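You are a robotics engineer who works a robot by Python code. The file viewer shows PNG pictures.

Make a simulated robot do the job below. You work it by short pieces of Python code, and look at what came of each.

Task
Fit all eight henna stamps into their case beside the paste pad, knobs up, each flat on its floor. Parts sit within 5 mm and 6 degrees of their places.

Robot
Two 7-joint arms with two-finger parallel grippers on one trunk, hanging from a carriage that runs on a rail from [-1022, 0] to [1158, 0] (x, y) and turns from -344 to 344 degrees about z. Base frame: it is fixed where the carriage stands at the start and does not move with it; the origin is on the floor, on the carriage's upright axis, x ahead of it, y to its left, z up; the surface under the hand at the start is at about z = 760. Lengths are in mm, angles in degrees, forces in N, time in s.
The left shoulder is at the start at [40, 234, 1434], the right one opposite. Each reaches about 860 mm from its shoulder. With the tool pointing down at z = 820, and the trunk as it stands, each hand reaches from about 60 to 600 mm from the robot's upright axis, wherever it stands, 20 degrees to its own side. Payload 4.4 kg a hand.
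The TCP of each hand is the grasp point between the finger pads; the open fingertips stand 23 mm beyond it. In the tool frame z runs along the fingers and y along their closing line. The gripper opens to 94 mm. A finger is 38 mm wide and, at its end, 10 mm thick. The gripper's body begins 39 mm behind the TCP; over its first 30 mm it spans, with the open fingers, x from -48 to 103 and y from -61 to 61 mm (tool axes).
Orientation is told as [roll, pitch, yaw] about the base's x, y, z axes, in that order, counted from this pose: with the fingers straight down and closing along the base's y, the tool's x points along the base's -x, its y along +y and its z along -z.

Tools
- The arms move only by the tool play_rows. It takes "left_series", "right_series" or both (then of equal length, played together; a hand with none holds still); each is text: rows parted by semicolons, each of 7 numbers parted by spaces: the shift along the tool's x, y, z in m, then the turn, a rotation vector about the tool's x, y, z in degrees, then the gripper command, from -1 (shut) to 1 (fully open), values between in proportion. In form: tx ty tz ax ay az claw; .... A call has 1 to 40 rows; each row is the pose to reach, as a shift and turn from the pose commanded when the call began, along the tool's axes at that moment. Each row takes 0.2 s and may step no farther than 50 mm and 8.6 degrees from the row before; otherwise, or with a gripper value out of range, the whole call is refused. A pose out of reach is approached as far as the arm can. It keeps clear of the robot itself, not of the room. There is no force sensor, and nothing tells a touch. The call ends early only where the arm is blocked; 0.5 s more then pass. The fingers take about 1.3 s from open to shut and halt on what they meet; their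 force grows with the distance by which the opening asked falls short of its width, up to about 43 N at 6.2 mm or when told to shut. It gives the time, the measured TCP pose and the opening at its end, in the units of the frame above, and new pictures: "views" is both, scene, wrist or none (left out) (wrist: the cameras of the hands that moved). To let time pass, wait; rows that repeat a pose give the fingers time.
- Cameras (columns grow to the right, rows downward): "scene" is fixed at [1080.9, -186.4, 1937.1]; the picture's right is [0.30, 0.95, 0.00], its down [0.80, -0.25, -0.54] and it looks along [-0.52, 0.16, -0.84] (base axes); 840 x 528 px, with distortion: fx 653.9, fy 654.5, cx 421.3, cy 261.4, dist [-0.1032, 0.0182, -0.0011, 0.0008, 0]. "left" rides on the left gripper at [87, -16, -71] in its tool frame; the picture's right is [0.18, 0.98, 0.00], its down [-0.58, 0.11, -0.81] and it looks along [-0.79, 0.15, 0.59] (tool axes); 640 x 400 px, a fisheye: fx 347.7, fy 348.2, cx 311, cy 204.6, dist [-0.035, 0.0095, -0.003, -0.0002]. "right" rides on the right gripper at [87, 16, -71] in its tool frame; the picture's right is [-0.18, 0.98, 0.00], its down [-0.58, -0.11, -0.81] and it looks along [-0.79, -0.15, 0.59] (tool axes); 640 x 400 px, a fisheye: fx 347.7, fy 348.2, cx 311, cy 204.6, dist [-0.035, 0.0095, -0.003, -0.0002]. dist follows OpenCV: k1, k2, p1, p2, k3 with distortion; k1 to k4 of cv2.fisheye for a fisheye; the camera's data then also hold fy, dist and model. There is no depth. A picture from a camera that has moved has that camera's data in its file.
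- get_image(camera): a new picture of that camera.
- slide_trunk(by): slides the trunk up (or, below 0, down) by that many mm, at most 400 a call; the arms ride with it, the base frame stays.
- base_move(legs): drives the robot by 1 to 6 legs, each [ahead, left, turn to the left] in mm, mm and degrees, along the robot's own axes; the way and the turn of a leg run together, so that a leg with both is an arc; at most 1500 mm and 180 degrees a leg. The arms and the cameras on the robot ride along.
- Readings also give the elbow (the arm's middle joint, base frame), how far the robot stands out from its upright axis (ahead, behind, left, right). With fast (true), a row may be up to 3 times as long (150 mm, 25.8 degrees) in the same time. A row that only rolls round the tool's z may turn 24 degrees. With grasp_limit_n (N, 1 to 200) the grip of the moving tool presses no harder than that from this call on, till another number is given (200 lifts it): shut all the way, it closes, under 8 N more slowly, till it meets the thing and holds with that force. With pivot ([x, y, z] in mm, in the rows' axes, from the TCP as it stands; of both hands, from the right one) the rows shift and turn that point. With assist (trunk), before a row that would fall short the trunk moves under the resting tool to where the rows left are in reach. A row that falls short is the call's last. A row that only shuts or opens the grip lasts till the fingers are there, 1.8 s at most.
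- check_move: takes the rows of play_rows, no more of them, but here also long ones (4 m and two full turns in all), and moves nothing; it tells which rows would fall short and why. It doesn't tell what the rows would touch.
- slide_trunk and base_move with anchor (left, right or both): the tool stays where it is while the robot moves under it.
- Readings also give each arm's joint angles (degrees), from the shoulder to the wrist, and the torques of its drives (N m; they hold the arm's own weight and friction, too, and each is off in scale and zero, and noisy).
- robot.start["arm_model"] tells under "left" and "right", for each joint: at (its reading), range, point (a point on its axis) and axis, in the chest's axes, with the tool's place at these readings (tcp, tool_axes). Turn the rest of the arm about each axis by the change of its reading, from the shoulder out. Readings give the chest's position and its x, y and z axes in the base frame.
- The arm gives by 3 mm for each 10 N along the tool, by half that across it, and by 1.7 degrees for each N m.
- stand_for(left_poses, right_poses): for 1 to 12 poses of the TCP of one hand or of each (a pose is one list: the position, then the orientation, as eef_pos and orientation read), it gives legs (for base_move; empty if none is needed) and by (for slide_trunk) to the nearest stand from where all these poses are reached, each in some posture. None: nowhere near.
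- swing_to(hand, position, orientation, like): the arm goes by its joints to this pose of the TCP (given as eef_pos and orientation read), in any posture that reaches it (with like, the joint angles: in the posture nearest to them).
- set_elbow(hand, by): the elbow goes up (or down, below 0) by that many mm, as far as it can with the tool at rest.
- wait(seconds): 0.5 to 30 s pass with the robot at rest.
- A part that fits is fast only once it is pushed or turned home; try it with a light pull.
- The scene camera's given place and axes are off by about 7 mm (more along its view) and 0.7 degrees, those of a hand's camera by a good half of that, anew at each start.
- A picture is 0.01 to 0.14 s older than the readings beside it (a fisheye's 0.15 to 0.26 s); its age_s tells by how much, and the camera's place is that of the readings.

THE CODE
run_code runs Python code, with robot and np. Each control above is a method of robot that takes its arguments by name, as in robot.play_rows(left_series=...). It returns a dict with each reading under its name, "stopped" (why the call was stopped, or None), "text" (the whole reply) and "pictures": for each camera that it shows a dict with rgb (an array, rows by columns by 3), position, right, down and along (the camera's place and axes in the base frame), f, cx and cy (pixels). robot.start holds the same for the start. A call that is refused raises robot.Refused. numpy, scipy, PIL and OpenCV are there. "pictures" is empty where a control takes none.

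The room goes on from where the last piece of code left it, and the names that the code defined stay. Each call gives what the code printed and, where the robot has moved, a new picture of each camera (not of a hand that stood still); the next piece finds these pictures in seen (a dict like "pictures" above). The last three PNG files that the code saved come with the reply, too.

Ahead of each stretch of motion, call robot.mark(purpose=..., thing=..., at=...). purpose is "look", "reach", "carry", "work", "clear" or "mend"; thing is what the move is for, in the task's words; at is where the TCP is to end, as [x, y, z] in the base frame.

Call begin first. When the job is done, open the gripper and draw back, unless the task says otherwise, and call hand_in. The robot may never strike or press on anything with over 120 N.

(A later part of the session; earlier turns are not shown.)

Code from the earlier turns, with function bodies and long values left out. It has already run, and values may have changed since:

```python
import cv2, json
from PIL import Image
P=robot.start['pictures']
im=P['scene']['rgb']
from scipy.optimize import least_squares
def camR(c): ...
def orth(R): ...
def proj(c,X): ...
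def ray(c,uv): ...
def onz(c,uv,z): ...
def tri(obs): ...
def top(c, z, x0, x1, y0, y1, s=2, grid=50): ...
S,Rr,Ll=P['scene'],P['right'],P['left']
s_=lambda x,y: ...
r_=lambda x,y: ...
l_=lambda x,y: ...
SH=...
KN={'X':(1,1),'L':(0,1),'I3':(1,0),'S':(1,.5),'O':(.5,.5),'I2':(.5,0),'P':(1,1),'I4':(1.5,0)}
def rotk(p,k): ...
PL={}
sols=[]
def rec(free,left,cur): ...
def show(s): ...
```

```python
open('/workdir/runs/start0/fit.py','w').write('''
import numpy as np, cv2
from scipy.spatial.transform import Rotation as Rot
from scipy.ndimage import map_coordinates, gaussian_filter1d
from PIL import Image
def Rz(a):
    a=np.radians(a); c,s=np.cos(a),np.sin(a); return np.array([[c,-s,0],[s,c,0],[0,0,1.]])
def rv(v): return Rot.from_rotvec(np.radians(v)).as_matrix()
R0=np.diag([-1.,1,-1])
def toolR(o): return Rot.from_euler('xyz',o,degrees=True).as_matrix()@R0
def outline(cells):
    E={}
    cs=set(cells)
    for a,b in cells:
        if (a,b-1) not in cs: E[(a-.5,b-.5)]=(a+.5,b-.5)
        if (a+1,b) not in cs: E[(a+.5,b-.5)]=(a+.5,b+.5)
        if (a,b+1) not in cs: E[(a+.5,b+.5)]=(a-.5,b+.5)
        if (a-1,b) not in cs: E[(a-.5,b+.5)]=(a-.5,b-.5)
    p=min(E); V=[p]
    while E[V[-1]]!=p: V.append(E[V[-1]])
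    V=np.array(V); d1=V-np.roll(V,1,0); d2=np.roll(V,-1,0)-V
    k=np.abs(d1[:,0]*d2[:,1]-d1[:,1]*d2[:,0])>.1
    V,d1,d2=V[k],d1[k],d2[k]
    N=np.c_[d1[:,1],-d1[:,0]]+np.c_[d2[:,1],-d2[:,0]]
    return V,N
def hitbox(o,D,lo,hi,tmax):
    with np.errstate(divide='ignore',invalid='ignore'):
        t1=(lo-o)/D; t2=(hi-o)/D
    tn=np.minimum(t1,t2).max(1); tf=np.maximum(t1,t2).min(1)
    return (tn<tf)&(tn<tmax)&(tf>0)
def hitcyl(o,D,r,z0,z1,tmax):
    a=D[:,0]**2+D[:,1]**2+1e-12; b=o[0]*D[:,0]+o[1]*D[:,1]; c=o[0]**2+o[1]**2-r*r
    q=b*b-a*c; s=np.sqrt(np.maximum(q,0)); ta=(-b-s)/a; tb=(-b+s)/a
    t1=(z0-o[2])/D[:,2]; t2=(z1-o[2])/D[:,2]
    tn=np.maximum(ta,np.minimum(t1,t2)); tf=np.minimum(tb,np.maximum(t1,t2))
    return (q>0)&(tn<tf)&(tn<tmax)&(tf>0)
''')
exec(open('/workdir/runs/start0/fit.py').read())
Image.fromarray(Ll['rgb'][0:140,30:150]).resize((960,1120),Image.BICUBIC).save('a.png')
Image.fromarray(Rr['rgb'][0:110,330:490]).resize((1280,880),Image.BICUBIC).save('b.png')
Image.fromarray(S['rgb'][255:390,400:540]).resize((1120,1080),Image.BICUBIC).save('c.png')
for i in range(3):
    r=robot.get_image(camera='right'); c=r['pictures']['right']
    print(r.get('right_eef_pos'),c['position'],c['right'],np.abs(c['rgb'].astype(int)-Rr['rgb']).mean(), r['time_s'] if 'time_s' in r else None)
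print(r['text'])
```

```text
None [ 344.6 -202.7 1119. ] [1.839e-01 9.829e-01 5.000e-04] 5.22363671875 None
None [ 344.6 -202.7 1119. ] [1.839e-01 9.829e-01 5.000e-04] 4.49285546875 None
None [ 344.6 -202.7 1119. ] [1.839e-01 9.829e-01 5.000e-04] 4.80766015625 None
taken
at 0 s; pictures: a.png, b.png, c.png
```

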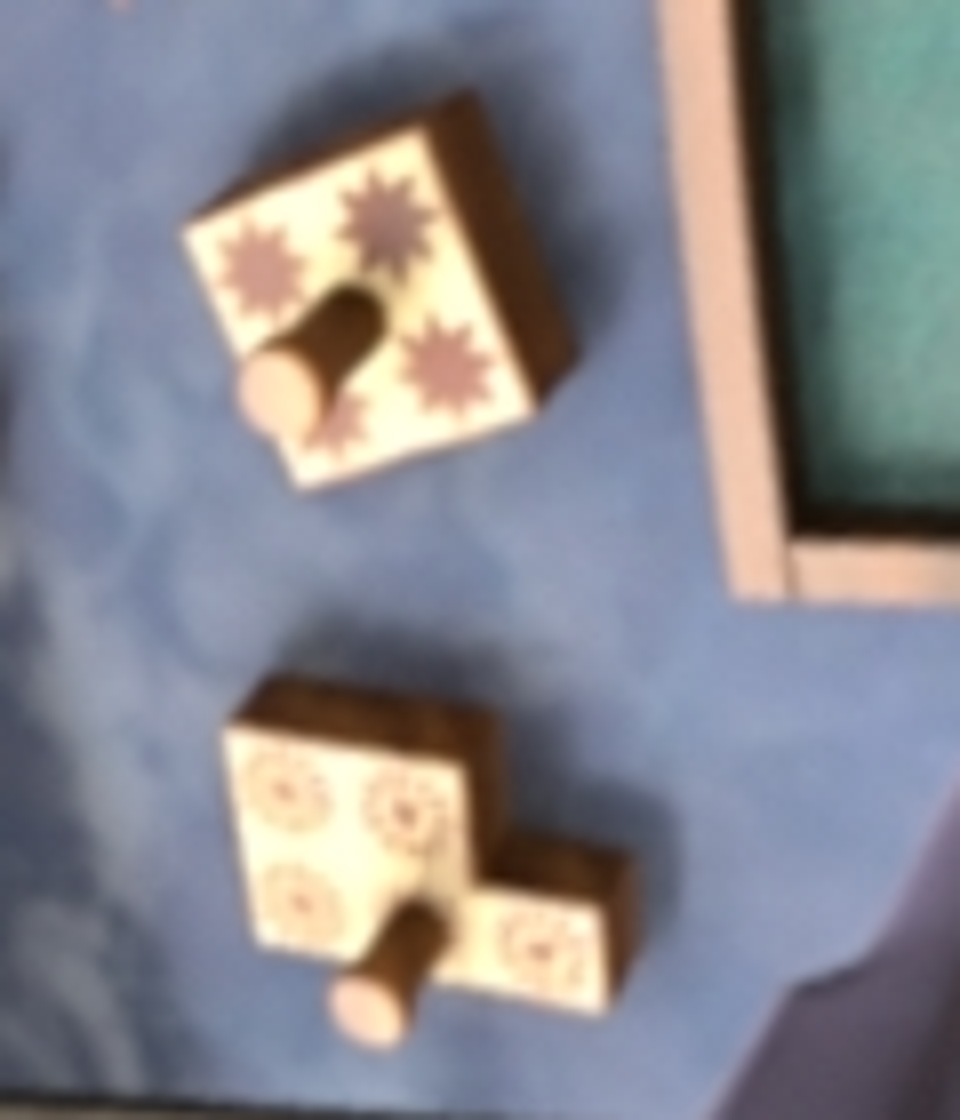

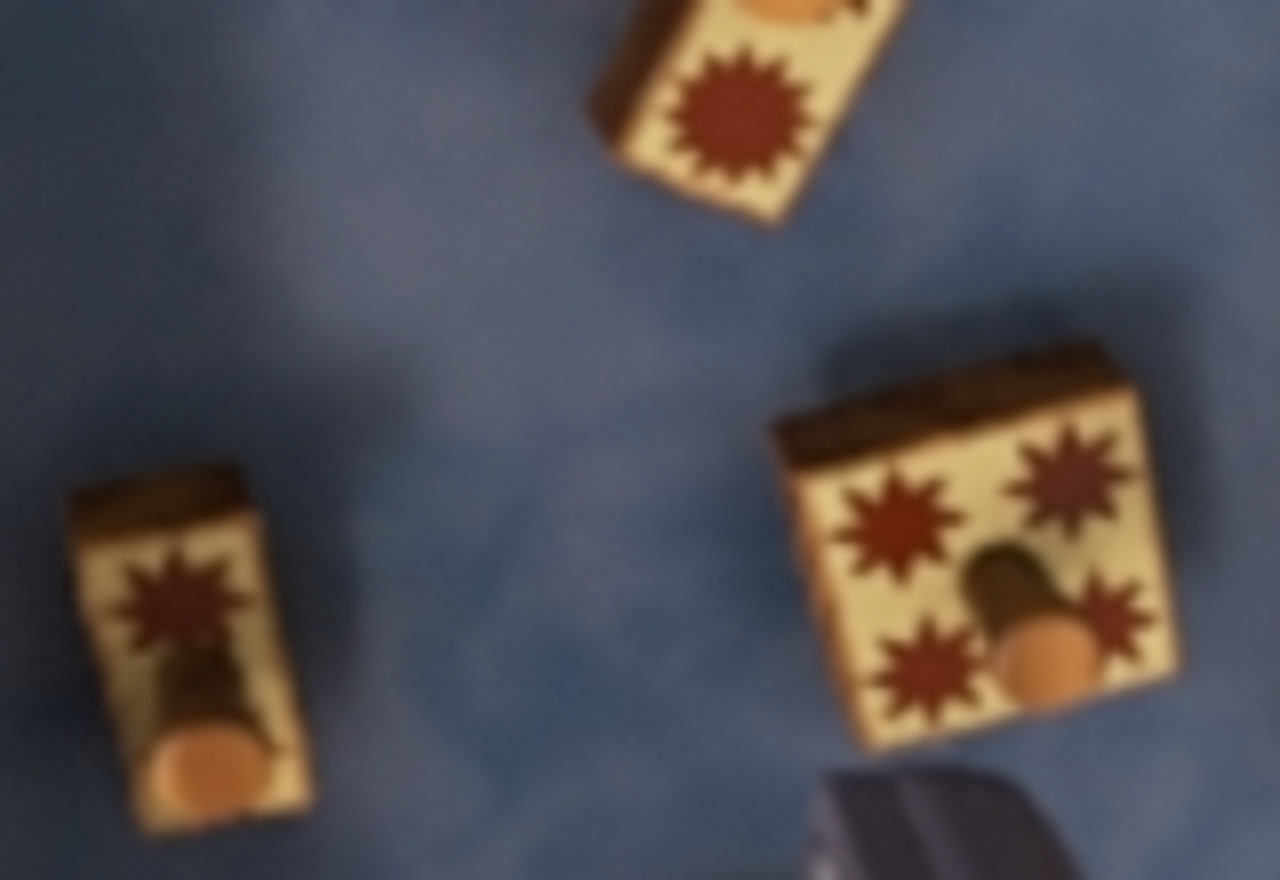

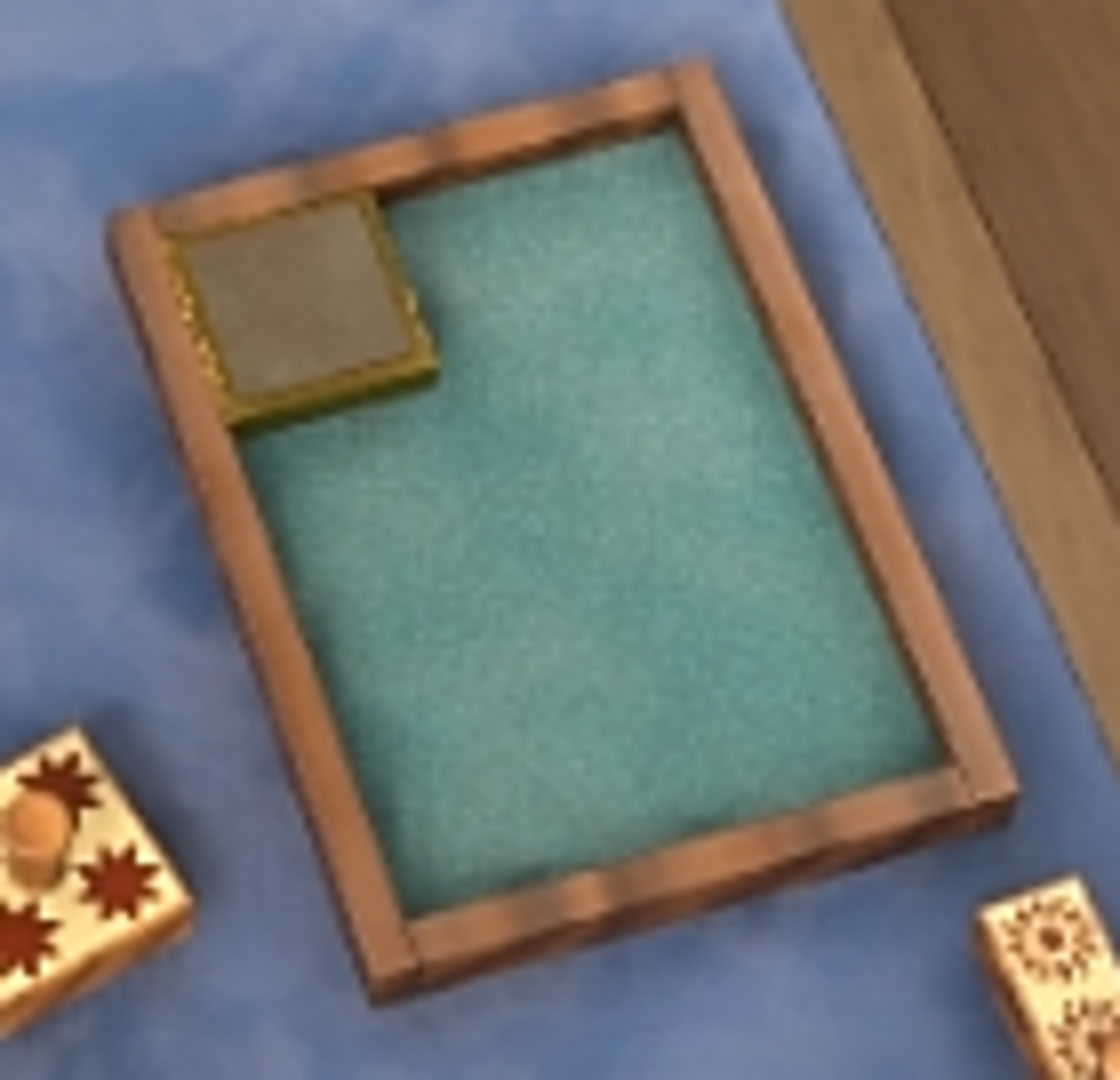

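```python
src='''
def mountR(side):
    s=1 if side=='right' else -1
    a=np.radians(10.65)*s; p=np.radians(36.33)
    r=np.array([np.sin(a),np.cos(a),0]); f=np.array([np.cos(a),-np.sin(a),0])
    al=f*np.cos(p)+np.array([0,0,-np.sin(p)]); dn=np.cross(al,r)
    return np.array([r,dn,al])@R0   # rows: camera axes in the tool frame
MP={'right':np.array([87,16,-71.]),'left':np.array([87,-16,-71.])}
OUT={n:outline(SH[n]) for n in SH}
def pv(th,pre,n): return np.array([th[pre+str(i)] for i in range(n)])
def setp(pre,vals,sig,prior=None):
    sig=np.broadcast_to(sig,len(vals))
    for i,v in enumerate(vals):
        TH[pre+str(i)]=float(v); PR[pre+str(i)]=(float(v if prior is None else prior[i]),float(sig[i]))
def toolpose(sh,th):
    d=pv(th,sh['id']+'_',6); return sh['p']+d[:3], rv(d[3:])@sh['R']
def camof(sh,th):
    c=dict(sh['c'])
    if sh['cam']=='scene':
        d=pv(th,'scene_',6); c['position']=c['position']+d[:3]; R=orth(camR(c))@rv(d[3:]).T
    else:
        p,T=toolpose(sh,th); d=pv(th,sh['cam']+'_',6)
        c['position']=p+T@(MP[sh['cam']]+d[:3]); R=mountR(sh['cam'])@rv(d[3:]).T@T.T
    c['right'],c['down'],c['along']=R
    return c
def objpose(o,sh,th):
    n,st=o
    if n=='case': return np.array([th['case_0'],th['case_1'],th['zt']]),Rz(th['case_2'])
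    if st[0]=='h':
        p,T=toolpose(sh,th); d=pv(th,n+st+'_',6); T=T@R0
        return p+T@d[:3], T@rv([d[3],d[4],0])@Rz(d[5])
    d=pv(th,n+st+'_',3)
    return np.array([d[0],d[1],th['zt']+(th['fz'] if st[0]=='p' else 0)]),Rz(d[2])
def rect(x0,x1,y0,y1,z): return [[x0,y0,z],[x1,y0,z],[x1,y1,z],[x0,y1,z]]
NK=16
def verts(n,th):
    if n=='case':
        ix,iy,w=th['ix'],th['iy'],th['wt']
        return np.array(rect(-ix,ix,-iy,iy,th['rz'])+rect(-ix-w,ix+w,-iy-w,iy+w,th['rz'])+rect(-ix,ix,-iy,iy,th['fz'])+rect(-ix-w,ix+w,-iy-w,iy+w,0)
            +rect(-ix,th['padx'],-iy,th['pady'],th['pz'])+rect(-ix,th['padx'],-iy,th['pady'],th['fz']))
    V,N=OUT[n]; q=(V-np.array(KN[n]))*th['pitch']-N*th['gap']; m=len(q)
    a=np.arange(NK)*2*np.pi/NK
    return np.r_[np.c_[q,np.full(m,th['h'])],np.c_[q,np.zeros(m)],np.c_[th['kr']*np.cos(a)+th[n+'k_0'],th['kr']*np.sin(a)+th[n+'k_1'],np.full(NK,th['h']+th['kz'])],
        np.c_[q+N*th['gap']*0,np.full(m,th['h'])]]
def edges(n):
    if n=='case':
        E=[]
        for k,t in ((0,'rim'),(4,'rim'),(8,'cbot'),(12,'cbot')): E+=[(k+i,k+(i+1)%4,t) for i in range(4)]
        return E+[(17,18,'pad'),(18,19,'pad'),(21,22,'cbot'),(22,23,'cbot')]
    m=len(OUT[n][0])
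    return [(i,(i+1)%m,'top') for i in range(m)]+[(m+i,m+(i+1)%m,'bot') for i in range(m)]+[(i,m+i,'vert') for i in range(m)]+[(2*m+i,2*m+(i+1)%NK,'knob') for i in range(NK)]
def solids(n,th):
    if n=='case':
        ix,iy,w,z=th['ix'],th['iy'],th['wt'],th['rz']
        return [([-ix-w,-iy-w,0],[-ix,iy+w,z]),([ix,-iy-w,0],[ix+w,iy+w,z]),([-ix,-iy-w,0],[ix,-iy,z]),([-ix,iy,0],[ix,iy+w,z]),([-ix,-iy,0],[ix,iy,th['fz']]),([-ix,-iy,0],[th['padx'],th['pady'],th['pz']])]
    B=[]; p=th['pitch']; r=p/2-th['gap']; cs=SH[n]; k=np.array(KN[n])
    for a,b in cs:
        for da,db in ((0,0),(1,0),(0,1),(1,1)):
            if all(q in cs for q in ((a+da,b),(a,b+db),(a+da,b+db))):
                B.append(([*((np.array([a,b])-k)*p-r),0],[*((np.array([a+da,b+db])-k)*p+r),th['h']]))
    return B
def visible(sh,c,X,th):
    o=c['position']; D=X-o; L=np.linalg.norm(D,axis=1); D=D/L[:,None]; hid=np.zeros(len(X),bool)
    for ob in sh['objs']:
        p,R=objpose(ob,sh,th); oo=(o-p)@R; DD=D@R
        for lo,hi in solids(ob[0],th): hid|=hitbox(oo,DD,np.array(lo)+.03,np.array(hi)-.03,L-.2)
        if ob[0]!='case': hid|=hitcyl(oo,DD,th['kr']+1.2,th['h'],th['h']+th['kz']+1,np.where(np.abs(((X-p)@R)[:,2]-th['h']-th['kz'])+(np.linalg.norm(((X-p)@R)[:,:2],axis=1)>th['kr']+3)<.3,0,L-.2))
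    if sh['cam']!='scene':
        p,T=toolpose(sh,th); oo=(o-p)@T; DD=D@T; w=sh['w']/2
        for s in (1,-1):
            for lo,hi in (([-21,w-2,0],[21,w+13,25]),([-22,w-2,-40],[22,w+19,6])):
                a=np.array(lo,float);b=np.array(hi,float); a[1]*=s;b[1]*=s
                hid|=hitbox(oo,DD,np.minimum(a,b),np.maximum(a,b),L+1)
        hid|=hitbox(oo,DD,np.array([-48,-75,-80]),np.array([30,75,-34]),L)
    return ~hid
WT={'top':1,'rim':1,'pad':.6,'bot':.5,'cbot':.3,'vert':.7,'knob':.5}
def measure(sh,rad=3,step=3,th=None):
    th=th or TH; c=camof(sh,th); im=sh['im']; H,W=im.shape[:2]; rows=[]
    for k,ob in enumerate(sh['objs']):
        p,R=objpose(ob,sh,th); V=verts(ob[0],th)@R.T+p
        for e,(i,j,t) in enumerate(edges(ob[0])):
            if min((V[[i,j]]-c['position'])@c['along'])<-30: continue
            l=np.linalg.norm(np.diff(proj(c,V[[i,j]]),axis=0))
            if t=='knob': f=np.array([.5])
            else:
                if l<7: continue
                f=np.linspace(2.5/l,1-2.5/l,max(1,min(60,int(l/step))))
            for a in f: rows.append((k,i,j,a,WT[t],list(WT).index(t),e,*(V[i]*(1-a)+V[j]*a),*(V[j]-V[i])))
    A=np.array(rows); X=A[:,7:10]; d=A[:,10:13]; d=d/np.linalg.norm(d,axis=1)[:,None]
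    uv=proj(c,X); tg=proj(c,X+d*.2)-uv; tg/=np.linalg.norm(tg,axis=1)[:,None]; nm=np.c_[tg[:,1],-tg[:,0]]
    ok=(uv[:,0]>3)&(uv[:,0]<W-4)&(uv[:,1]>2)&(uv[:,1]<H-4)&((X-c['position'])@c['along']>10)&visible(sh,c,X,th)
    if 'mask' in sh: ok&=sh['mask'][np.clip(uv[:,1].astype(int),0,H-1),np.clip(uv[:,0].astype(int),0,W-1)]==0
    A,uv,tg,nm,X=A[ok],uv[ok],tg[ok],nm[ok],X[ok]
    sh['pred']=uv.copy()
    if len(A)==0: sh['M']=None; return
    # down-weight samples with a close parallel neighbour edge
    dd=uv[None]-uv[:,None]; dn=np.abs((dd*nm[:,None]).sum(-1)); dt=np.abs((dd*tg[:,None]).sum(-1))
    oth=((A[:,0][:,None]!=A[:,0][None])|((A[:,6][:,None]!=A[:,6][None])&~((A[:,5][:,None]==6)&(A[:,5][None]==6))))&(np.abs(tg@tg.T)>.8)&(dt<2.5)
    near=np.where(oth,dn,99).min(1)
    w=A[:,4]*np.where(near<3,np.where(A[:,5]==0,.5,np.where(A[:,5]==1,.25,0)),1)
    s=np.arange(-rad-2,rad+2.01,.25)
    pts=uv[:,None,None]+s[None,:,None,None]*nm[:,None,None]+np.array([-1,0,1.])[None,None,:,None]*tg[:,None,None]
    prof=np.stack([map_coordinates(sh['sp'][ch],[pts[...,1],pts[...,0]],order=3,mode='nearest',prefilter=False).mean(2) for ch in range(3)],-1)
    gv=gaussian_filter1d(prof,2,axis=1,order=1)*4; g=np.linalg.norm(gv,axis=-1)
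    pk=np.zeros_like(g,bool); pk[:,1:-1]=(g[:,1:-1]>=g[:,:-2])&(g[:,1:-1]>g[:,2:])
    sc=g*pk*np.exp(-.5*(s/(rad*.7))**2)*(np.abs(s)<=rad)*(np.abs(s)[None]<=np.maximum(near*.6,1.5)[:,None])
    b=np.clip(sc.argmax(1),1,len(s)-2); r=np.arange(len(b))
    off=s[b]+.25*np.clip(.5*(g[r,b-1]-g[r,b+1])/(g[r,b-1]-2*g[r,b]+g[r,b+1]-1e-9),-1,1)
    w=w*(sc[r,b]>0)*np.clip((g[r,b]-4)/14,0,1)
    k=w>0
    sh['M']=dict(k=A[k,0].astype(int),i=A[k,1].astype(int),j=A[k,2].astype(int),a=A[k,3],w=w[k],t=A[k,5].astype(int),e=A[k,6].astype(int),uv=(uv+nm*off[:,None])[k],n=nm[k],pol=(gv[r,b].sum(-1)/np.sqrt(3)/np.maximum(g[r,b],1e-6))[k])
def resid(sh,th):
    M=sh['M']; c=camof(sh,th); X=np.zeros((len(M['k']),3))
    for k in np.unique(M['k']):
        ob=sh['objs'][k]; p,R=objpose(ob,sh,th); V=verts(ob[0],th)@R.T+p; q=M['k']==k
        X[q]=V[M['i'][q]]*(1-M['a'][q,None])+V[M['j'][q]]*M['a'][q,None]
    return ((proj(c,X)-M['uv'])*M['n']).sum(1)-th['b'+sh['cam']]*M['pol']
class Rec(dict):
    def __init__(s,d): super().__init__(d); s.used=set()
    def __getitem__(s,k): s.used.add(k); return dict.__getitem__(s,k)
def solve(shots,free=None,it=2,sig=.8,cs=.6):
    global COV
    for _ in range(it):
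        keys=[]; blocks=[]
        for sh in shots:
            if sh.get('M') is None or len(sh['M']['k'])==0: continue
            t=Rec(TH); r=resid(sh,t); ks=[k for k in sorted(t.used) if (free is None or free(k)) and PR[k][1]>0]
            t=dict(TH); J=np.zeros((len(r),len(ks)))
            for a,k in enumerate(ks):
                t[k]+=1e-3; J[:,a]=(resid(sh,t)-r)/1e-3; t[k]=TH[k]
            w=sh['M']['w']**2/(1+(r/cs)**2)/sig**2
            blocks.append((ks,J.T@(J*w[:,None]),J.T@(w*r))); keys+=[k for k in ks if k not in keys]
        ix={k:i for i,k in enumerate(keys)}; Hh=np.diag([1/PR[k][1]**2 for k in keys]); g=np.array([(TH[k]-PR[k][0])/PR[k][1]**2 for k in keys])
        for ks,h,b in blocks:
            q=[ix[k] for k in ks]; Hh[np.ix_(q,q)]+=h; g[q]+=b
        C=np.linalg.inv(Hh); d=-C@g
        for k in keys: TH[k]+=d[ix[k]]
    COV=(ix,C)
def sd(k): return float(np.sqrt(COV[1][COV[0][k],COV[0][k]])) if k in COV[0] else 0
def rep(*pre):
    for p in pre:
        ks=[p] if p in TH else [k for k in TH if k[:-1]==p]
        print(p,' '.join('%.2f(%.2f)'%(TH[k],sd(k)) for k in ks))
def addshot(id,cam,c,objs,r=None):
    sh=dict(id=id,cam=cam,c={k:v for k,v in c.items() if k!='rgb'},im=c['rgb'].astype(float),objs=list(objs))
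    from scipy.ndimage import spline_filter
    sh['sp']=[spline_filter(sh['im'][...,i],3,mode='nearest') for i in range(3)]
    if cam!='scene':
        T=orth(orth(camR(c)).T@mountR(cam)); p=c['position']-T@MP[cam]
        sh['pc'],sh['Rc']=p,T
        sh['pe']=np.array(r[cam+'_eef_pos']); sh['Re']=toolR(r[cam+'_orientation']); sh['w']=r[cam+'_grip_width']; sh['q']=r[cam+'_joint angles']
        sh['p']=(p+sh['pe'])/2; sh['R']=orth(T+sh['Re'])
        setp(id+'_',[0]*6,[.6]*3+[.1]*3)
    SHOT[id]=sh; return sh
def draw(sh,fn,box=None,z=3):
    H,W=sh['im'].shape[:2]; x0,y0,x1,y1=box or (0,0,W,H)
    o=cv2.resize(np.clip(sh['im'][y0:y1,x0:x1],0,255).astype(np.uint8),None,fx=z,fy=z,interpolation=cv2.INTER_CUBIC)
    f=lambda u:(int(round((u[0]-x0+.5)*z-.5)),int(round((u[1]-y0+.5)*z-.5)))
    for u in sh['pred']: cv2.circle(o,f(u),1,(0,255,0),-1)
    if sh.get('M'):
        r=resid(sh,TH)
        for u,e in zip(sh['M']['uv'],r):
            if abs(e)>.8: cv2.circle(o,f(u),1,(255,0,255),-1)
    Image.fromarray(o).save(fn)
def stats(shots):
    for sh in shots:
        if sh.get('M'): r=resid(sh,TH); print(sh['id'],len(r),'med %.2f'%np.median(np.abs(r)),'out %.2f'%np.mean(np.abs(r)>1),end=' | ')
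    print()
'''
open('fit2.py','w').write(src); exec(src)
TH={};PR={};SHOT={}
for k,(v,s) in dict(pitch=(28,1),gap=(.7,.5),h=(18,3),zt=(757,4),kr=(8,1),kz=(25,4),ix=(99,3),iy=(71,3),wt=(12,2),rz=(18,4),fz=(4,3),padx=(-42.5,2),pady=(-14.5,2),pz=(18,4),bscene=(0,.2),bright=(0,.2),bleft=(0,.2)).items():
    TH[k]=v;PR[k]=(v,s)
setp('scene_',[0]*6,[5,5,7,.5,.5,.5]); setp('right_',[0]*6,[2.5]*3+[.3]*3); setp('left_',[0]*6,[2.5]*3+[.3]*3)
init=dict(I3=(293.7,-185,30.4),L=(248.5,-36.2,9.9),X=(258.8,128.1,19.6),S=(462.4,-104.1,-29),O=(574,-63.2,14.4),I2=(581.3,-188,4.5),P=(706,-83,-10.3),I4=(707.3,164.5,2))
for n,v in init.items(): setp(n+'t_',v,[50,50,20]); setp(n+'k_',[0,0],.3)
setp('case_',[515.3,88,0],[50,50,20])
def avg(cam,n=4):
    cs=[robot.get_image(camera=cam)['pictures'][cam] for i in range(n)]
    c=dict(cs[0]); c['rgb']=np.mean([x['rgb'] for x in cs],0); return c
objs=[('case','')]+[(n,'t') for n in SH]
s0=addshot('s0','scene',avg('scene'),objs); r0=addshot('r0','right',avg('right'),objs,robot.start); l0=addshot('l0','left',avg('left'),objs,robot.start)
for sh in (r0,l0): print(sh['pc']-sh['pe'],Rot.from_matrix(sh['Rc']@sh['Re'].T).as_rotvec(degrees=True))
for rad in (3,2,2):
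    measure(s0,rad); solve([s0],free=lambda k:not k.startswith('scene') and k!='zt')
rep('pitch','gap','h','kr','kz','ix','iy','wt','rz','fz','padx','pady','pz','bscene','case_',*[n+'t_' for n in SH])
measure(s0,2); draw(s0,'a.png',(280,190,580,460),4)
```

```text
[ 0.91597799 -1.79206181 -1.30466143] [0.02738154 0.09804357 0.04872326]
[ 0.17461143 -0.96719654  1.39894635] [0.03226231 0.0066528  0.06114037]
pitch 28.07(0.23)
gap 1.00(0.28)
h 17.67(1.14)
kr 8.83(0.35)
kz 22.99(0.96)
ix 99.54(0.34)
iy 71.37(0.31)
wt 11.98(0.48)
rz 17.44(2.06)
fz 5.08(2.30)
padx -42.91(1.42)
pady -14.35(1.07)
pz 17.77(2.85)
bscene -0.11(0.10)
case_ 515.64(0.98) 88.02(0.54) -0.22(0.16)
Xt_ 259.99(0.88) 127.44(0.54) 19.66(0.85)
Lt_ 249.36(0.87) -35.96(0.62) 9.95(0.99)
I3t_ 294.80(0.98) -185.16(0.55) 30.94(1.21)
St_ 463.68(0.70) -103.92(0.42) -28.17(0.90)
Ot_ 574.67(0.60) -63.44(0.48) 13.97(1.19)
I2t_ 581.11(0.71) -188.32(0.51) 4.86(1.74)
Pt_ 706.42(0.46) -83.32(0.41) -10.12(0.71)
I4t_ 707.83(0.70) 164.07(0.48) 1.87(0.60)
at 0 s; pictures: a.png
```

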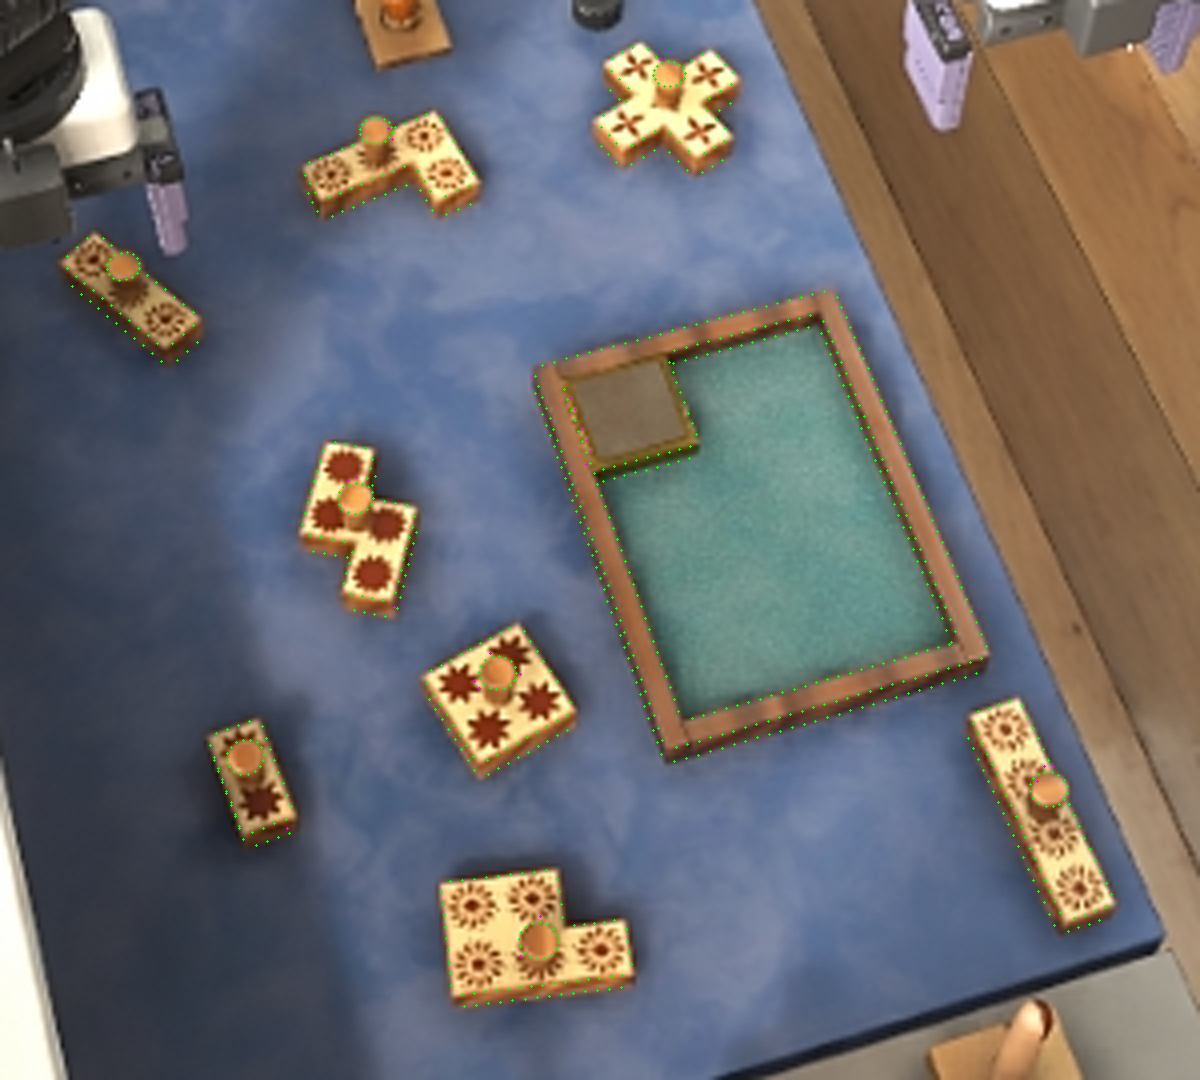

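```python
def wpt(ob,i,sh,th=None):
    th=th or TH; p,R=objpose(ob,sh,th); V=verts(ob[0],th)
    v=np.array([0,0,th['h']+th['kz']]) if i=='k' else V[i]
    return R@v+p
def initpts(sh,pts,keys):
    def f(x):
        t=dict(TH); t.update(zip(keys,x)); c=camof(sh,t)
        return np.r_[np.concatenate([proj(c,wpt(ob,i,sh,t))-uv for ob,i,uv in pts]),[(t[k]-PR[k][0])/PR[k][1]*.2 for k in keys]]
    o=least_squares(f,[TH[k] for k in keys]); TH.update(zip(keys,o.x)); print(np.round(o.x,2),np.round(o.fun[:2*len(pts)],1))
initpts(r0,[(('O','t'),'k',r_(644,330)),(('I2','t'),'k',r_(224,386)),(('I4','t'),'k',r_(1096,595)),(('case',''),5,r_(792,417)),(('case',''),6,r_(1148,412))],['right_%d'%i for i in range(6)])
initpts(l0,[(('O','t'),'k',l_(260,196)),(('I2','t'),'k',l_(12,238)),(('I4','t'),'k',l_(942,553)),(('case',''),5,l_(485,298)),(('case',''),6,l_(980,333))],['left_%d'%i for i in range(6)])
for rad in (4,3,2):
    for sh in (r0,l0): measure(sh,rad)
    solve([r0,l0],free=lambda k:k[:-1] in('right_','left_'))
for rad in (3,2,2,2):
    for sh in (s0,r0,l0): measure(sh,rad)
    solve([s0,r0,l0])
GL=['pitch','gap','h','zt','kr','kz','ix','iy','wt','rz','fz','padx','pady','pz','bscene','bright','bleft','case_','scene_','right_','left_']
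rep(*GL,*[n+'t_' for n in SH]); stats([s0,r0,l0])
draw(r0,'a.png',(300,0,640,200),4); draw(l0,'b.png',(0,0,300,200),4)
```

```text
[ 0.63  3.46  2.28 -0.23 -0.31 -0.33] [ 0.3  0.7  0.2 -0.1  0.5  1.2 -0.7 -1.1 -0.3 -0.7]
[ 3.28  5.86 -4.39 -0.16 -0.51 -0.53] [ 0.1  1.  -0.4  0.2 -1.3  1.7  1.2 -1.3  0.5 -1.4]
pitch 28.08(0.20)
gap 1.06(0.19)
h 17.38(0.51)
zt 756.37(2.38)
kr 8.60(0.25)
kz 23.78(0.46)
ix 99.29(0.49)
iy 71.04(0.34)
wt 11.63(0.22)
rz 21.02(0.56)
fz 8.92(0.76)
padx -42.47(1.16)
pady -14.02(1.08)
pz 19.43(2.64)
bscene -0.10(0.07)
bright 0.09(0.08)
bleft 0.08(0.08)
case_ 516.90(2.04) 80.73(1.95) -0.18(0.21)
scene_ 0.03(4.27) -2.48(3.98) -3.96(4.91) -0.12(0.18) 0.07(0.20) 0.09(0.19)
right_ 1.91(1.96) 0.40(1.98) 0.80(1.80) 0.02(0.14) -0.28(0.14) -0.02(0.20)
left_ -1.89(1.95) 0.37(2.06) -1.56(1.81) 0.09(0.16) -0.18(0.18) -0.25(0.20)
Xt_ 259.96(2.38) 120.45(2.21) 19.70(0.87)
Lt_ 249.41(2.31) -42.61(2.14) 9.98(1.02)
I3t_ 294.86(2.34) -191.35(2.20) 31.00(1.22)
St_ 463.25(1.94) -110.05(1.93) -27.92(0.69)
Ot_ 574.42(2.01) -69.43(1.91) 14.32(0.56)
I2t_ 581.17(2.10) -193.89(2.07) 4.87(0.86)
Pt_ 705.78(2.30) -89.24(2.07) -9.96(0.55)
I4t_ 706.69(2.42) 157.40(2.25) 1.83(0.36)
s0 713 med 0.14 out 0.03 | r0 536 med 0.13 out 0.01 | l0 458 med 0.14 out 0.01 |
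at 0 s; pictures: a.png, b.png
```

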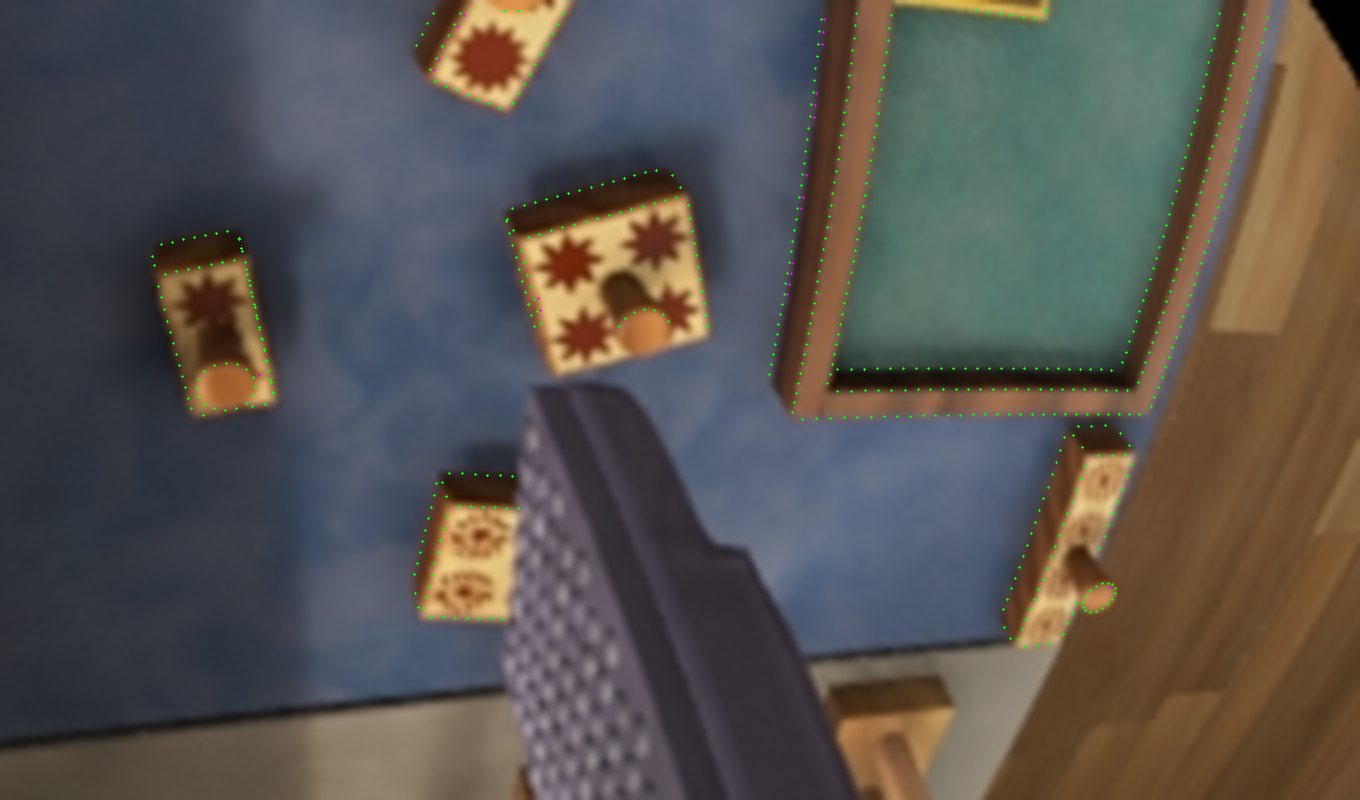

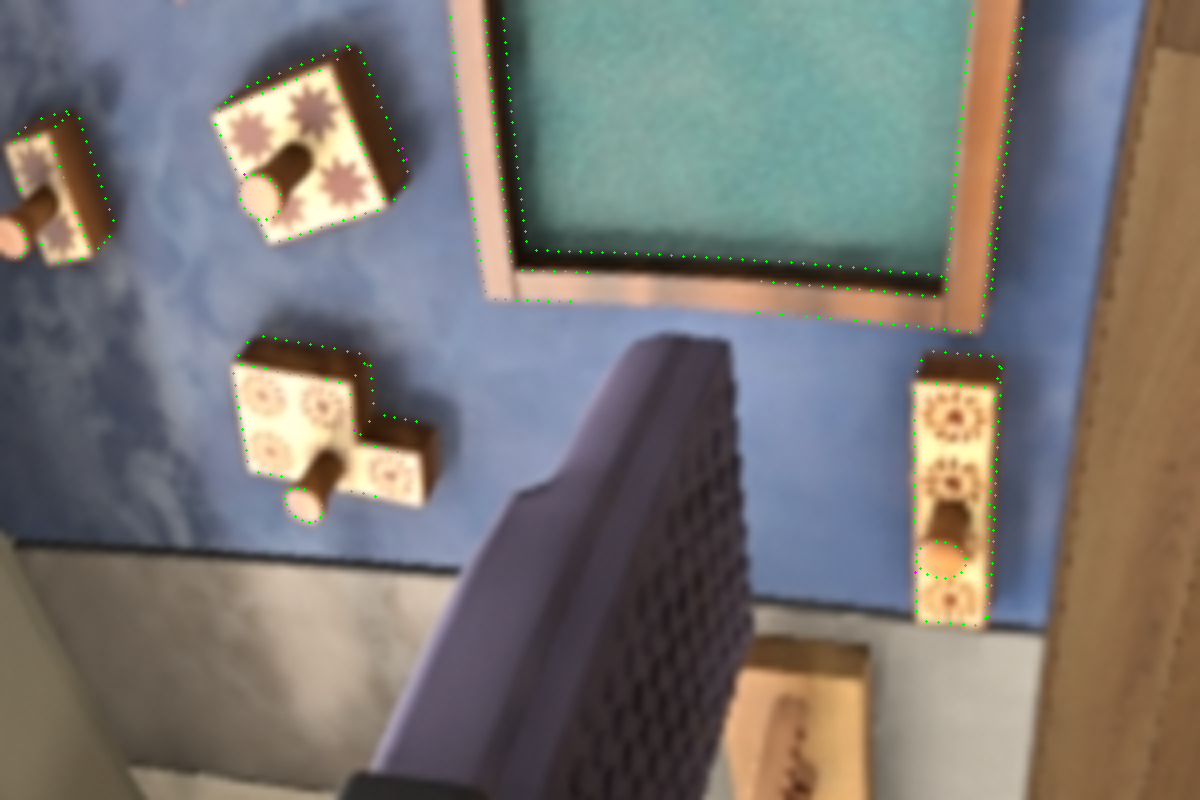

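```python
cS=camof(s0,TH); cR=camof(r0,TH); cL=camof(l0,TH)
def yz(c,uv):
    v=ray(c,uv); return np.round(np.degrees(np.arctan2(-v[:,1],-v[:,2])),2)
def xline(uS,uR):
    a=ray(cS,uS)[0][1:]; b=ray(cR,uR)[0][1:]
    t=np.linalg.solve(np.c_[a,-b],(cR['position']-cS['position'])[1:]); return np.round(cS['position'][1:]+a*t[0])
for c,n in ((cS,'a'),(cR,'b')):
    # unroll around the x axis: columns = angle from straight down toward -y, rows = angle along x
    an=np.radians(np.arange(-5,75,.08) if n=='b' else np.arange(0,32,.032)); el=np.radians(np.arange(-10,70,.12) if n=='b' else np.arange(-55,-10,.07))
    E,A=np.meshgrid(el,an,indexing='ij'); D=np.stack([np.sin(E),-np.cos(E)*np.sin(A),-np.cos(E)*np.cos(A)],-1)
    uv=proj(c,c['position']+D*500).astype(np.float32); o=cv2.remap((S if n=='a' else Rr)['rgb'],uv[...,0],uv[...,1],cv2.INTER_CUBIC)
    for d in range(0,75,5 if n=='b' else 2):
        k=int(np.argmin(abs(np.degrees(an)-d))); cv2.line(o,(k,0),(k,20),(255,0,0),1); cv2.putText(o,str(d),(k+2,30),0,.45,(255,0,0))
    Image.fromarray(o).save(n+'.png')
print(cS['position'],cR['position'])
AM=robot.start['arm_model']
def fk(side,q):
    m=AM[side]; R=np.eye(3); t=np.zeros(3); pts=[]
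    for i in range(7):
        p=np.array(m['point'][i]); a=np.array(m['axis'][i]); a=a/np.linalg.norm(a); pts.append(R@p+t)
        Q=rv(a*(q[i]-m['at'][i])); t=R@(p-Q@p)+t; R=R@Q
    return R@np.array(m['tcp'])+t, R@orth(np.array(m['tool_axes']).T), pts
def ik(side,p,yaw,chest,q0=None):
    m=AM[side]; lo,hi=np.array(m['range']).T; q0=np.array(m['at'] if q0 is None else q0); T=toolR([0,0,yaw])
    def f(q):
        a,R,_=fk(side,q); return np.r_[a+chest-p,Rot.from_matrix(R@T.T).as_rotvec(degrees=True)*5,(q-q0)*.01]
    o=least_squares(f,np.clip(q0,lo+1,hi-1),bounds=(lo,hi)); return o.x,np.linalg.norm(o.fun[:6]),fk(side,o.x)[2][3]+chest
CELL={n:sols[0][n][2] for n in SH}
def slot(n):
    a,b=CELL[n]; return np.array([TH['case_0'],TH['case_1'],0])+Rz(TH['case_2'])@np.array([(a-3)*TH['pitch'],(b-2)*TH['pitch'],0])
for bx,dz in ((0,-100),(100,-100),(160,-100),(220,-100),(160,-160)):
    print('stand',bx,dz)
    for n in SH:
        out=[]
        for p,y in (([TH[n+'t_0'],TH[n+'t_1'],800],TH[n+'t_2'] if n!='I4' else 45),(slot(n)+[0,0,810],0 if n!='I4' else -45)):
            q,e,el=ik('right',np.array(p),y,np.array([bx,0,1435+dz])); out.append('%s e%.0f elb%s'%(np.round(q).astype(int),e,np.round(el).astype(int)))
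        print(' ',n,*out)
```

```text
[1080.92517646 -188.88460029 1933.13879685] [ 342.02084901 -201.32899584 1118.66582721]
stand 0 -100
  X [  5  -8 -58  85   1 -94  39] e0 elb[  90 -159  970] [ 54 -23 -86  13  63 -61  41] e7 elb[ 309  -59 1140]
  L [ -5  11 -47 107   4 -95  38] e0 elb[  31 -285  963] [ 23 -15 -43  61   5 -88  45] e0 elb[ 200 -116 1016]
  I3 [ -3  29 -37 110  20 -89  11] e0 elb[  45 -399  997] [ 30 -15 -39  52   8 -84  40] e0 elb[ 240 -120 1038]
  S [ 15   3 -26  80   9 -92  53] e0 elb[ 165 -242  981] [ 34 -21 -39  40   8 -79  42] e0 elb[ 253  -83 1065]
  O [ 38  -3 -34  44  18 -79  11] e0 elb[ 288 -197 1055] [ 29 -10 -37  56  10 -85  37] e0 elb[ 241 -149 1029]
  I2 [ 35   8 -28  51  22 -81  11] e0 elb[ 274 -271 1043] [ 56 -23 -89  13  67 -59  42] e47 elb[ 315  -59 1149]
  P [ 56  -8 -39  10  31 -60  26] e67 elb[ 360 -165 1151] [ 51 -21 -33  10  15 -64  30] e3 elb[ 324  -82 1141]
  I4 [ 56 -23 -54  10  36 -56 -10] e141 elb[ 329  -65 1165] [ 52 -22 -33  10  15 -63  75] e27 elb[ 327  -81 1147]
stand 100 -100
  X [ -4  -4 -66  93  -6 -95  45] e0 elb[ 125 -177  964] [ 25 -16 -42  58   6 -87  44] e0 elb[ 310 -113 1023]
  L [-15  15 -53 114  -3 -93  44] e0 elb[  60 -309  975] [ 10 -11 -49  79   1 -94  50] e0 elb[ 223 -142  980]
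  I3 [-15  34 -41 120  14 -85  18] e0 elb[  77 -429 1019] [ 15 -10 -45  75   4 -93  46] e0 elb[ 259 -151  988]
  S [  1   6 -27  98   6 -96  56] e0 elb[ 173 -261  962] [ 18 -15 -46  67   3 -90  48] e0 elb[ 269 -117 1002]
  O [ 22   4 -37  74  16 -89  20] e0 elb[ 301 -245  995] [ 15  -5 -42  79   6 -94  43] e0 elb[ 260 -180  983]
  I2 [ 18  15 -28  79  21 -89  19] e0 elb[ 279 -315  996] [ 36 -23 -39  36   7 -77  43] e0 elb[ 356  -70 1075]
  P [ 44  -6 -29  29  17 -72  30] e0 elb[ 419 -182 1089] [ 26 -10 -39  62   9 -88  39] e0 elb[ 319 -149 1016]
  I4 [ 56 -23 -90  14  67 -57  -2] e73 elb[ 415  -59 1149] [ 29 -17 -30  51   1 -84  79] e0 elb[ 335 -112 1038]
stand 160 -100
  X [-10  -3 -70  95 -10 -95  49] e0 elb[ 147 -186  966] [ 16 -13 -46  71   3 -91  47] e0 elb[ 323 -130  996]
  L [-22  17 -57 117  -9 -91  48] e0 elb[  81 -322  989] [  3  -9 -53  87  -3 -96  53] e0 elb[ 239 -154  970]
  I3 [-22  37 -44 124   8 -82  22] e0 elb[ 102 -444 1039] [  8  -7 -48  85   1 -95  49] e0 elb[ 273 -165  973]
  S [ -7   8 -29 106   3 -96  58] e0 elb[ 179 -271  962] [ 10 -12 -50  78   0 -93  51] e0 elb[ 284 -131  983]
  O [ 14   8 -39  87  15 -93  24] e0 elb[ 313 -265  978] [  8  -3 -45  89   4 -96  46] e0 elb[ 273 -194  969]
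  I2 [ 10  18 -28  91  20 -91  23] e0 elb[ 287 -335  983] [ 24 -18 -44  56   4 -86  46] e0 elb[ 363  -95 1027]
  P [ 30   0 -30  57  14 -84  35] e0 elb[ 412 -218 1025] [ 17  -7 -42  75   6 -92  43] e0 elb[ 331 -166  989]
  I4 [ 53 -23 -90  18  63 -60   3] e36 elb[ 466  -59 1136] [ 18 -15 -32  67  -2 -90  80] e0 elb[ 336 -122 1003]
stand 220 -100
  X [-15  -2 -74  96 -15 -94  53] e0 elb[ 172 -194  972] [  9 -10 -50  81   0 -94  51] e0 elb[ 337 -144  979]
  L [-27  19 -61 117 -15 -87  53] e0 elb[ 107 -334 1006] [ -3  -6 -57  93  -6 -97  57] e0 elb[ 256 -166  966]
  I3 [-29  40 -48 126   1 -78  28] e0 elb[ 132 -457 1061] [  1  -5 -52  92  -2 -97  52] e0 elb[ 288 -177  965]
  S [-16  10 -30 113   0 -94  60] e0 elb[ 186 -282  970] [  3 -10 -54  85  -3 -95  54] e0 elb[ 300 -144  973]
  O [  7  11 -41  96  12 -94  28] e0 elb[ 327 -283  968] [  1  -1 -49  96   0 -97  49] e0 elb[ 287 -207  961]
  I2 [  1  21 -29 101  19 -92  26] e0 elb[ 296 -352  980] [ 16 -16 -48  69   2 -91  50] e0 elb[ 376 -111  999]
  P [ 20   3 -31  73  13 -90  38] e0 elb[ 416 -238  993] [ 10  -5 -46  85   4 -95  46] e0 elb[ 344 -181  973]
  I4 [ 50 -23 -89  23  58 -64   9] e3 elb[ 515  -59 1121] [  9 -13 -35  79  -6 -94  81] e0 elb[ 340 -130  983]
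stand 160 -160
  X [  -8   -3  -73  105   -9 -105   50] e0 elb[ 154 -184  905] [  17  -12  -46   81    4 -102   48] e0 elb[ 327 -133  936]
  L [ -21   18  -60  127   -9 -101   49] e0 elb[  86 -324  928] [   4   -9  -54   97   -2 -106   54] e0 elb[ 246 -152  911]
  I3 [-23  40 -43 135  10 -91  24] e0 elb[ 105 -456  987] [   9   -7  -49   94    3 -106   50] e0 elb[ 281 -165  915]
  S [  -6    8  -29  116    4 -106   58] e0 elb[ 185 -271  901] [  11  -12  -51   87    1 -104   52] e0 elb[ 290 -132  925]
  O [  15    9  -39   96   17 -102   26] e0 elb[ 321 -272  921] [   9   -3  -46   98    5 -106   47] e0 elb[ 282 -194  910]
  I2 [  10   19  -27  101   22 -101   25] e0 elb[ 293 -344  928] [ 24 -17 -44  68   5 -97  47] e0 elb[ 364 -102  964]
  P [ 30   1 -29  69  15 -95  37] e0 elb[ 410 -229  964] [  18   -7  -42   85    8 -103   44] e0 elb[ 337 -170  931]
  I4 [ 58 -23 -90  22  66 -67   5] e12 elb[ 482  -59 1100] [  18  -15  -32   78   -3 -101   80] e0 elb[ 335 -121  943]
at 0 s; pictures: a.png, b.png
```

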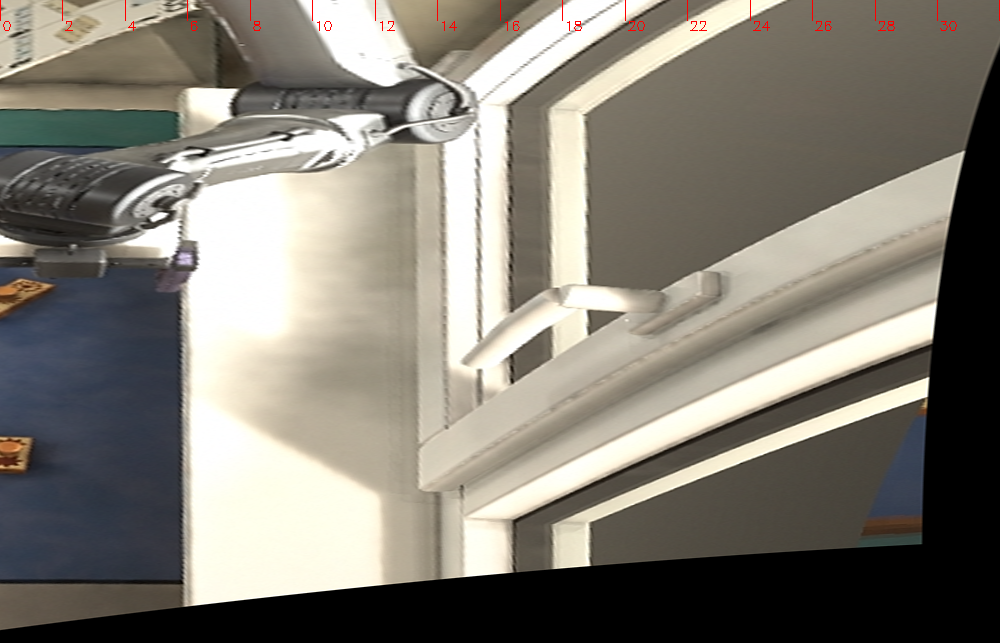

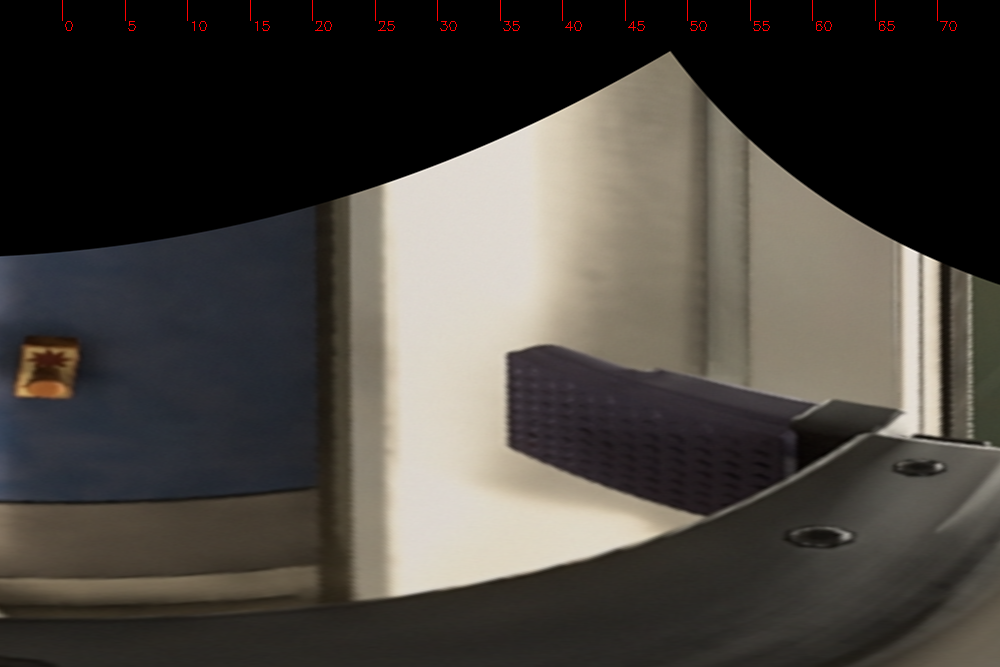

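```python
def ikw(p,yaw,bx,hd,dz=0,q0=None,side='right'):
    R=Rz(hd); ch=np.array([bx,0,1435+dz])
    q,e,el=ik(side,R.T@(np.array(p,float)-ch),yaw-hd,np.zeros(3),q0); return q,e,R@el+ch
for bx,hd,dz,names in ((0,20,0,'L I3 S X'),(0,30,0,'L I3 S X'),(-40,30,0,'L I3 S X'),(-60,35,-30,'L I3 S X'),(220,30,0,'O P I4 I2'),(220,35,-30,'O P I4 I2'),(260,30,0,'O P I4 I2')):
    print('stand',bx,hd,dz)
    for n in names.split():
        out=[]
        for p,y in (([TH[n+'t_0'],TH[n+'t_1'],802],TH[n+'t_2'] if n!='I4' else 45),(slot(n)+[0,0,811],0 if n!='I4' else -45)):
            q,e,el=ikw(p,y,bx,hd,dz); out.append('%s e%.0f elb%s'%(np.round(q).astype(int),e,np.round(el).astype(int)))
        print(' ',n,*out)
print(robot.check_move(right_series='0.135 0.026 0.2 0 0 -31 0')['text'])
```

```text
stand 0 20 0
  L [-15  14 -34  96   3 -76  46] e0 elb[  76 -298 1073] [ 17  -3 -32  58   7 -75  50] e0 elb[ 233 -123 1087]
  I3 [-20  31 -27  99  18 -67  19] e0 elb[ 101 -406 1117] [ 23  -1 -29  51  10 -72  44] e0 elb[ 270 -126 1101]
  S [  3  11 -12  76  12 -77  57] e0 elb[ 188 -253 1069] [ 28  -6 -31  41  10 -68  47] e0 elb[ 285  -85 1121]
  X [  1  -2 -46  76   0 -78  46] e0 elb[ 133 -165 1062] [ 43 -10 -29  11  16 -54  39] e1 elb[ 346  -39 1188]
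stand 0 30 0
  L [-21  15 -28 100   2 -74  51] e0 elb[  99 -307 1084] [ 11   3 -26  68   8 -78  53] e0 elb[ 243 -138 1073]
  I3 [-30  31 -19 102  18 -63  24] e0 elb[ 128 -412 1138] [ 16   6 -23  63  12 -76  48] e0 elb[ 277 -143 1083]
  S [ -5  14  -2  82  14 -76  58] e0 elb[ 193 -260 1070] [ 20   2 -25  56  11 -74  50] e0 elb[ 289 -105 1094]
  X [ -3   2 -40  82   0 -79  51] e0 elb[ 155 -174 1059] [ 28   3 -23  44  14 -69  44] e0 elb[ 330  -91 1117]
stand -40 30 0
  L [-18  15 -25  97   6 -75  47] e0 elb[  82 -299 1079] [ 17   3 -25  62  10 -76  50] e0 elb[ 232 -124 1084]
  I3 [-26  32 -17  99  21 -65  20] e0 elb[ 109 -403 1130] [ 22   6 -22  54  14 -73  45] e0 elb[ 269 -126 1098]
  S [  0  15  -3  76  16 -76  57] e0 elb[ 190 -251 1074] [ 27   2 -24  45  13 -70  47] e0 elb[ 281  -86 1114]
  X [  1   3 -38  79   3 -78  48] e0 elb[ 138 -167 1060] [ 38   2 -24  25  18 -61  39] e0 elb[ 330  -55 1157]
stand -60 35 -30
  L [-21  17 -20 104   8 -79  48] e0 elb[  81 -307 1056] [ 14   8 -20  71  12 -82  51] e0 elb[ 228 -134 1051]
  I3 [-31  32  -8 104  23 -68  20] e0 elb[ 102 -408 1115] [ 19  11 -18  64  16 -79  46] e0 elb[ 263 -137 1065]
  S [ -3  17   4  82  18 -81  57] e0 elb[ 182 -255 1047] [ 23   8 -20  57  15 -77  47] e0 elb[ 273 -100 1075]
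  X [ -1   6 -34  88   5 -84  49] e0 elb[ 139 -176 1031] [ 32   9 -19  43  18 -72  42] e0 elb[ 314  -83 1104]
stand 220 30 0
  O [-13  19 -21  94  13 -75  38] e0 elb[ 382 -307 1080] [-12   7 -29  93   0 -79  60] e0 elb[ 344 -232 1064]
  P [  0  17  -9  78  17 -75  45] e0 elb[ 450 -260 1076] [ -3   7 -26  86   5 -80  56] e0 elb[ 393 -206 1061]
  I4 [ 27   1 -35  45  17 -68  10] e0 elb[ 533  -76 1113] [ -2  -3 -13  81  -3 -80  89] e0 elb[ 374 -152 1061]
  I2 [-25  23  -5  96  20 -69  33] e0 elb[ 343 -365 1108] [  7   0 -30  73   3 -79  59] e0 elb[ 425 -131 1067]
stand 220 35 -30
  O [-19  21 -16 102  14 -78  40] e0 elb[ 387 -320 1061] [-16   8 -26 101   0 -84  62] e0 elb[ 351 -243 1038]
  P [ -6  19  -3  88  18 -80  47] e0 elb[ 448 -271 1048] [ -7   9 -22  95   5 -85  58] e0 elb[ 398 -217 1032]
  I4 [ 22   8 -33  61  18 -77  14] e0 elb[ 540 -104 1068] [ -6  -2  -9  91  -3 -85  89] e0 elb[ 370 -157 1030]
  I2 [-32  21   2 104  20 -72  33] e0 elb[ 337 -371 1092] [  3   3 -26  83   4 -85  61] e0 elb[ 429 -143 1032]
stand 260 30 0
  O [-17  19 -23  97  10 -74  41] e0 elb[ 397 -316 1084] [-15   6 -32  95  -3 -79  63] e0 elb[ 360 -240 1067]
  P [ -6  16 -10  84  15 -76  48] e0 elb[ 457 -271 1072] [ -7   6 -28  89   2 -80  58] e0 elb[ 407 -215 1061]
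  I4 [ 22   2 -37  54  15 -72  15] e0 elb[ 549  -97 1096] [ -7  -4 -15  85  -6 -80  90] e0 elb[ 382 -159 1061]
  I2 [-30  22  -6 100  17 -68  35] e0 elb[ 354 -373 1116] [  3  -1 -32  77   1 -80  62] e0 elb[ 438 -140 1063]
every row is in reach
at 0 s; pictures: scene
```

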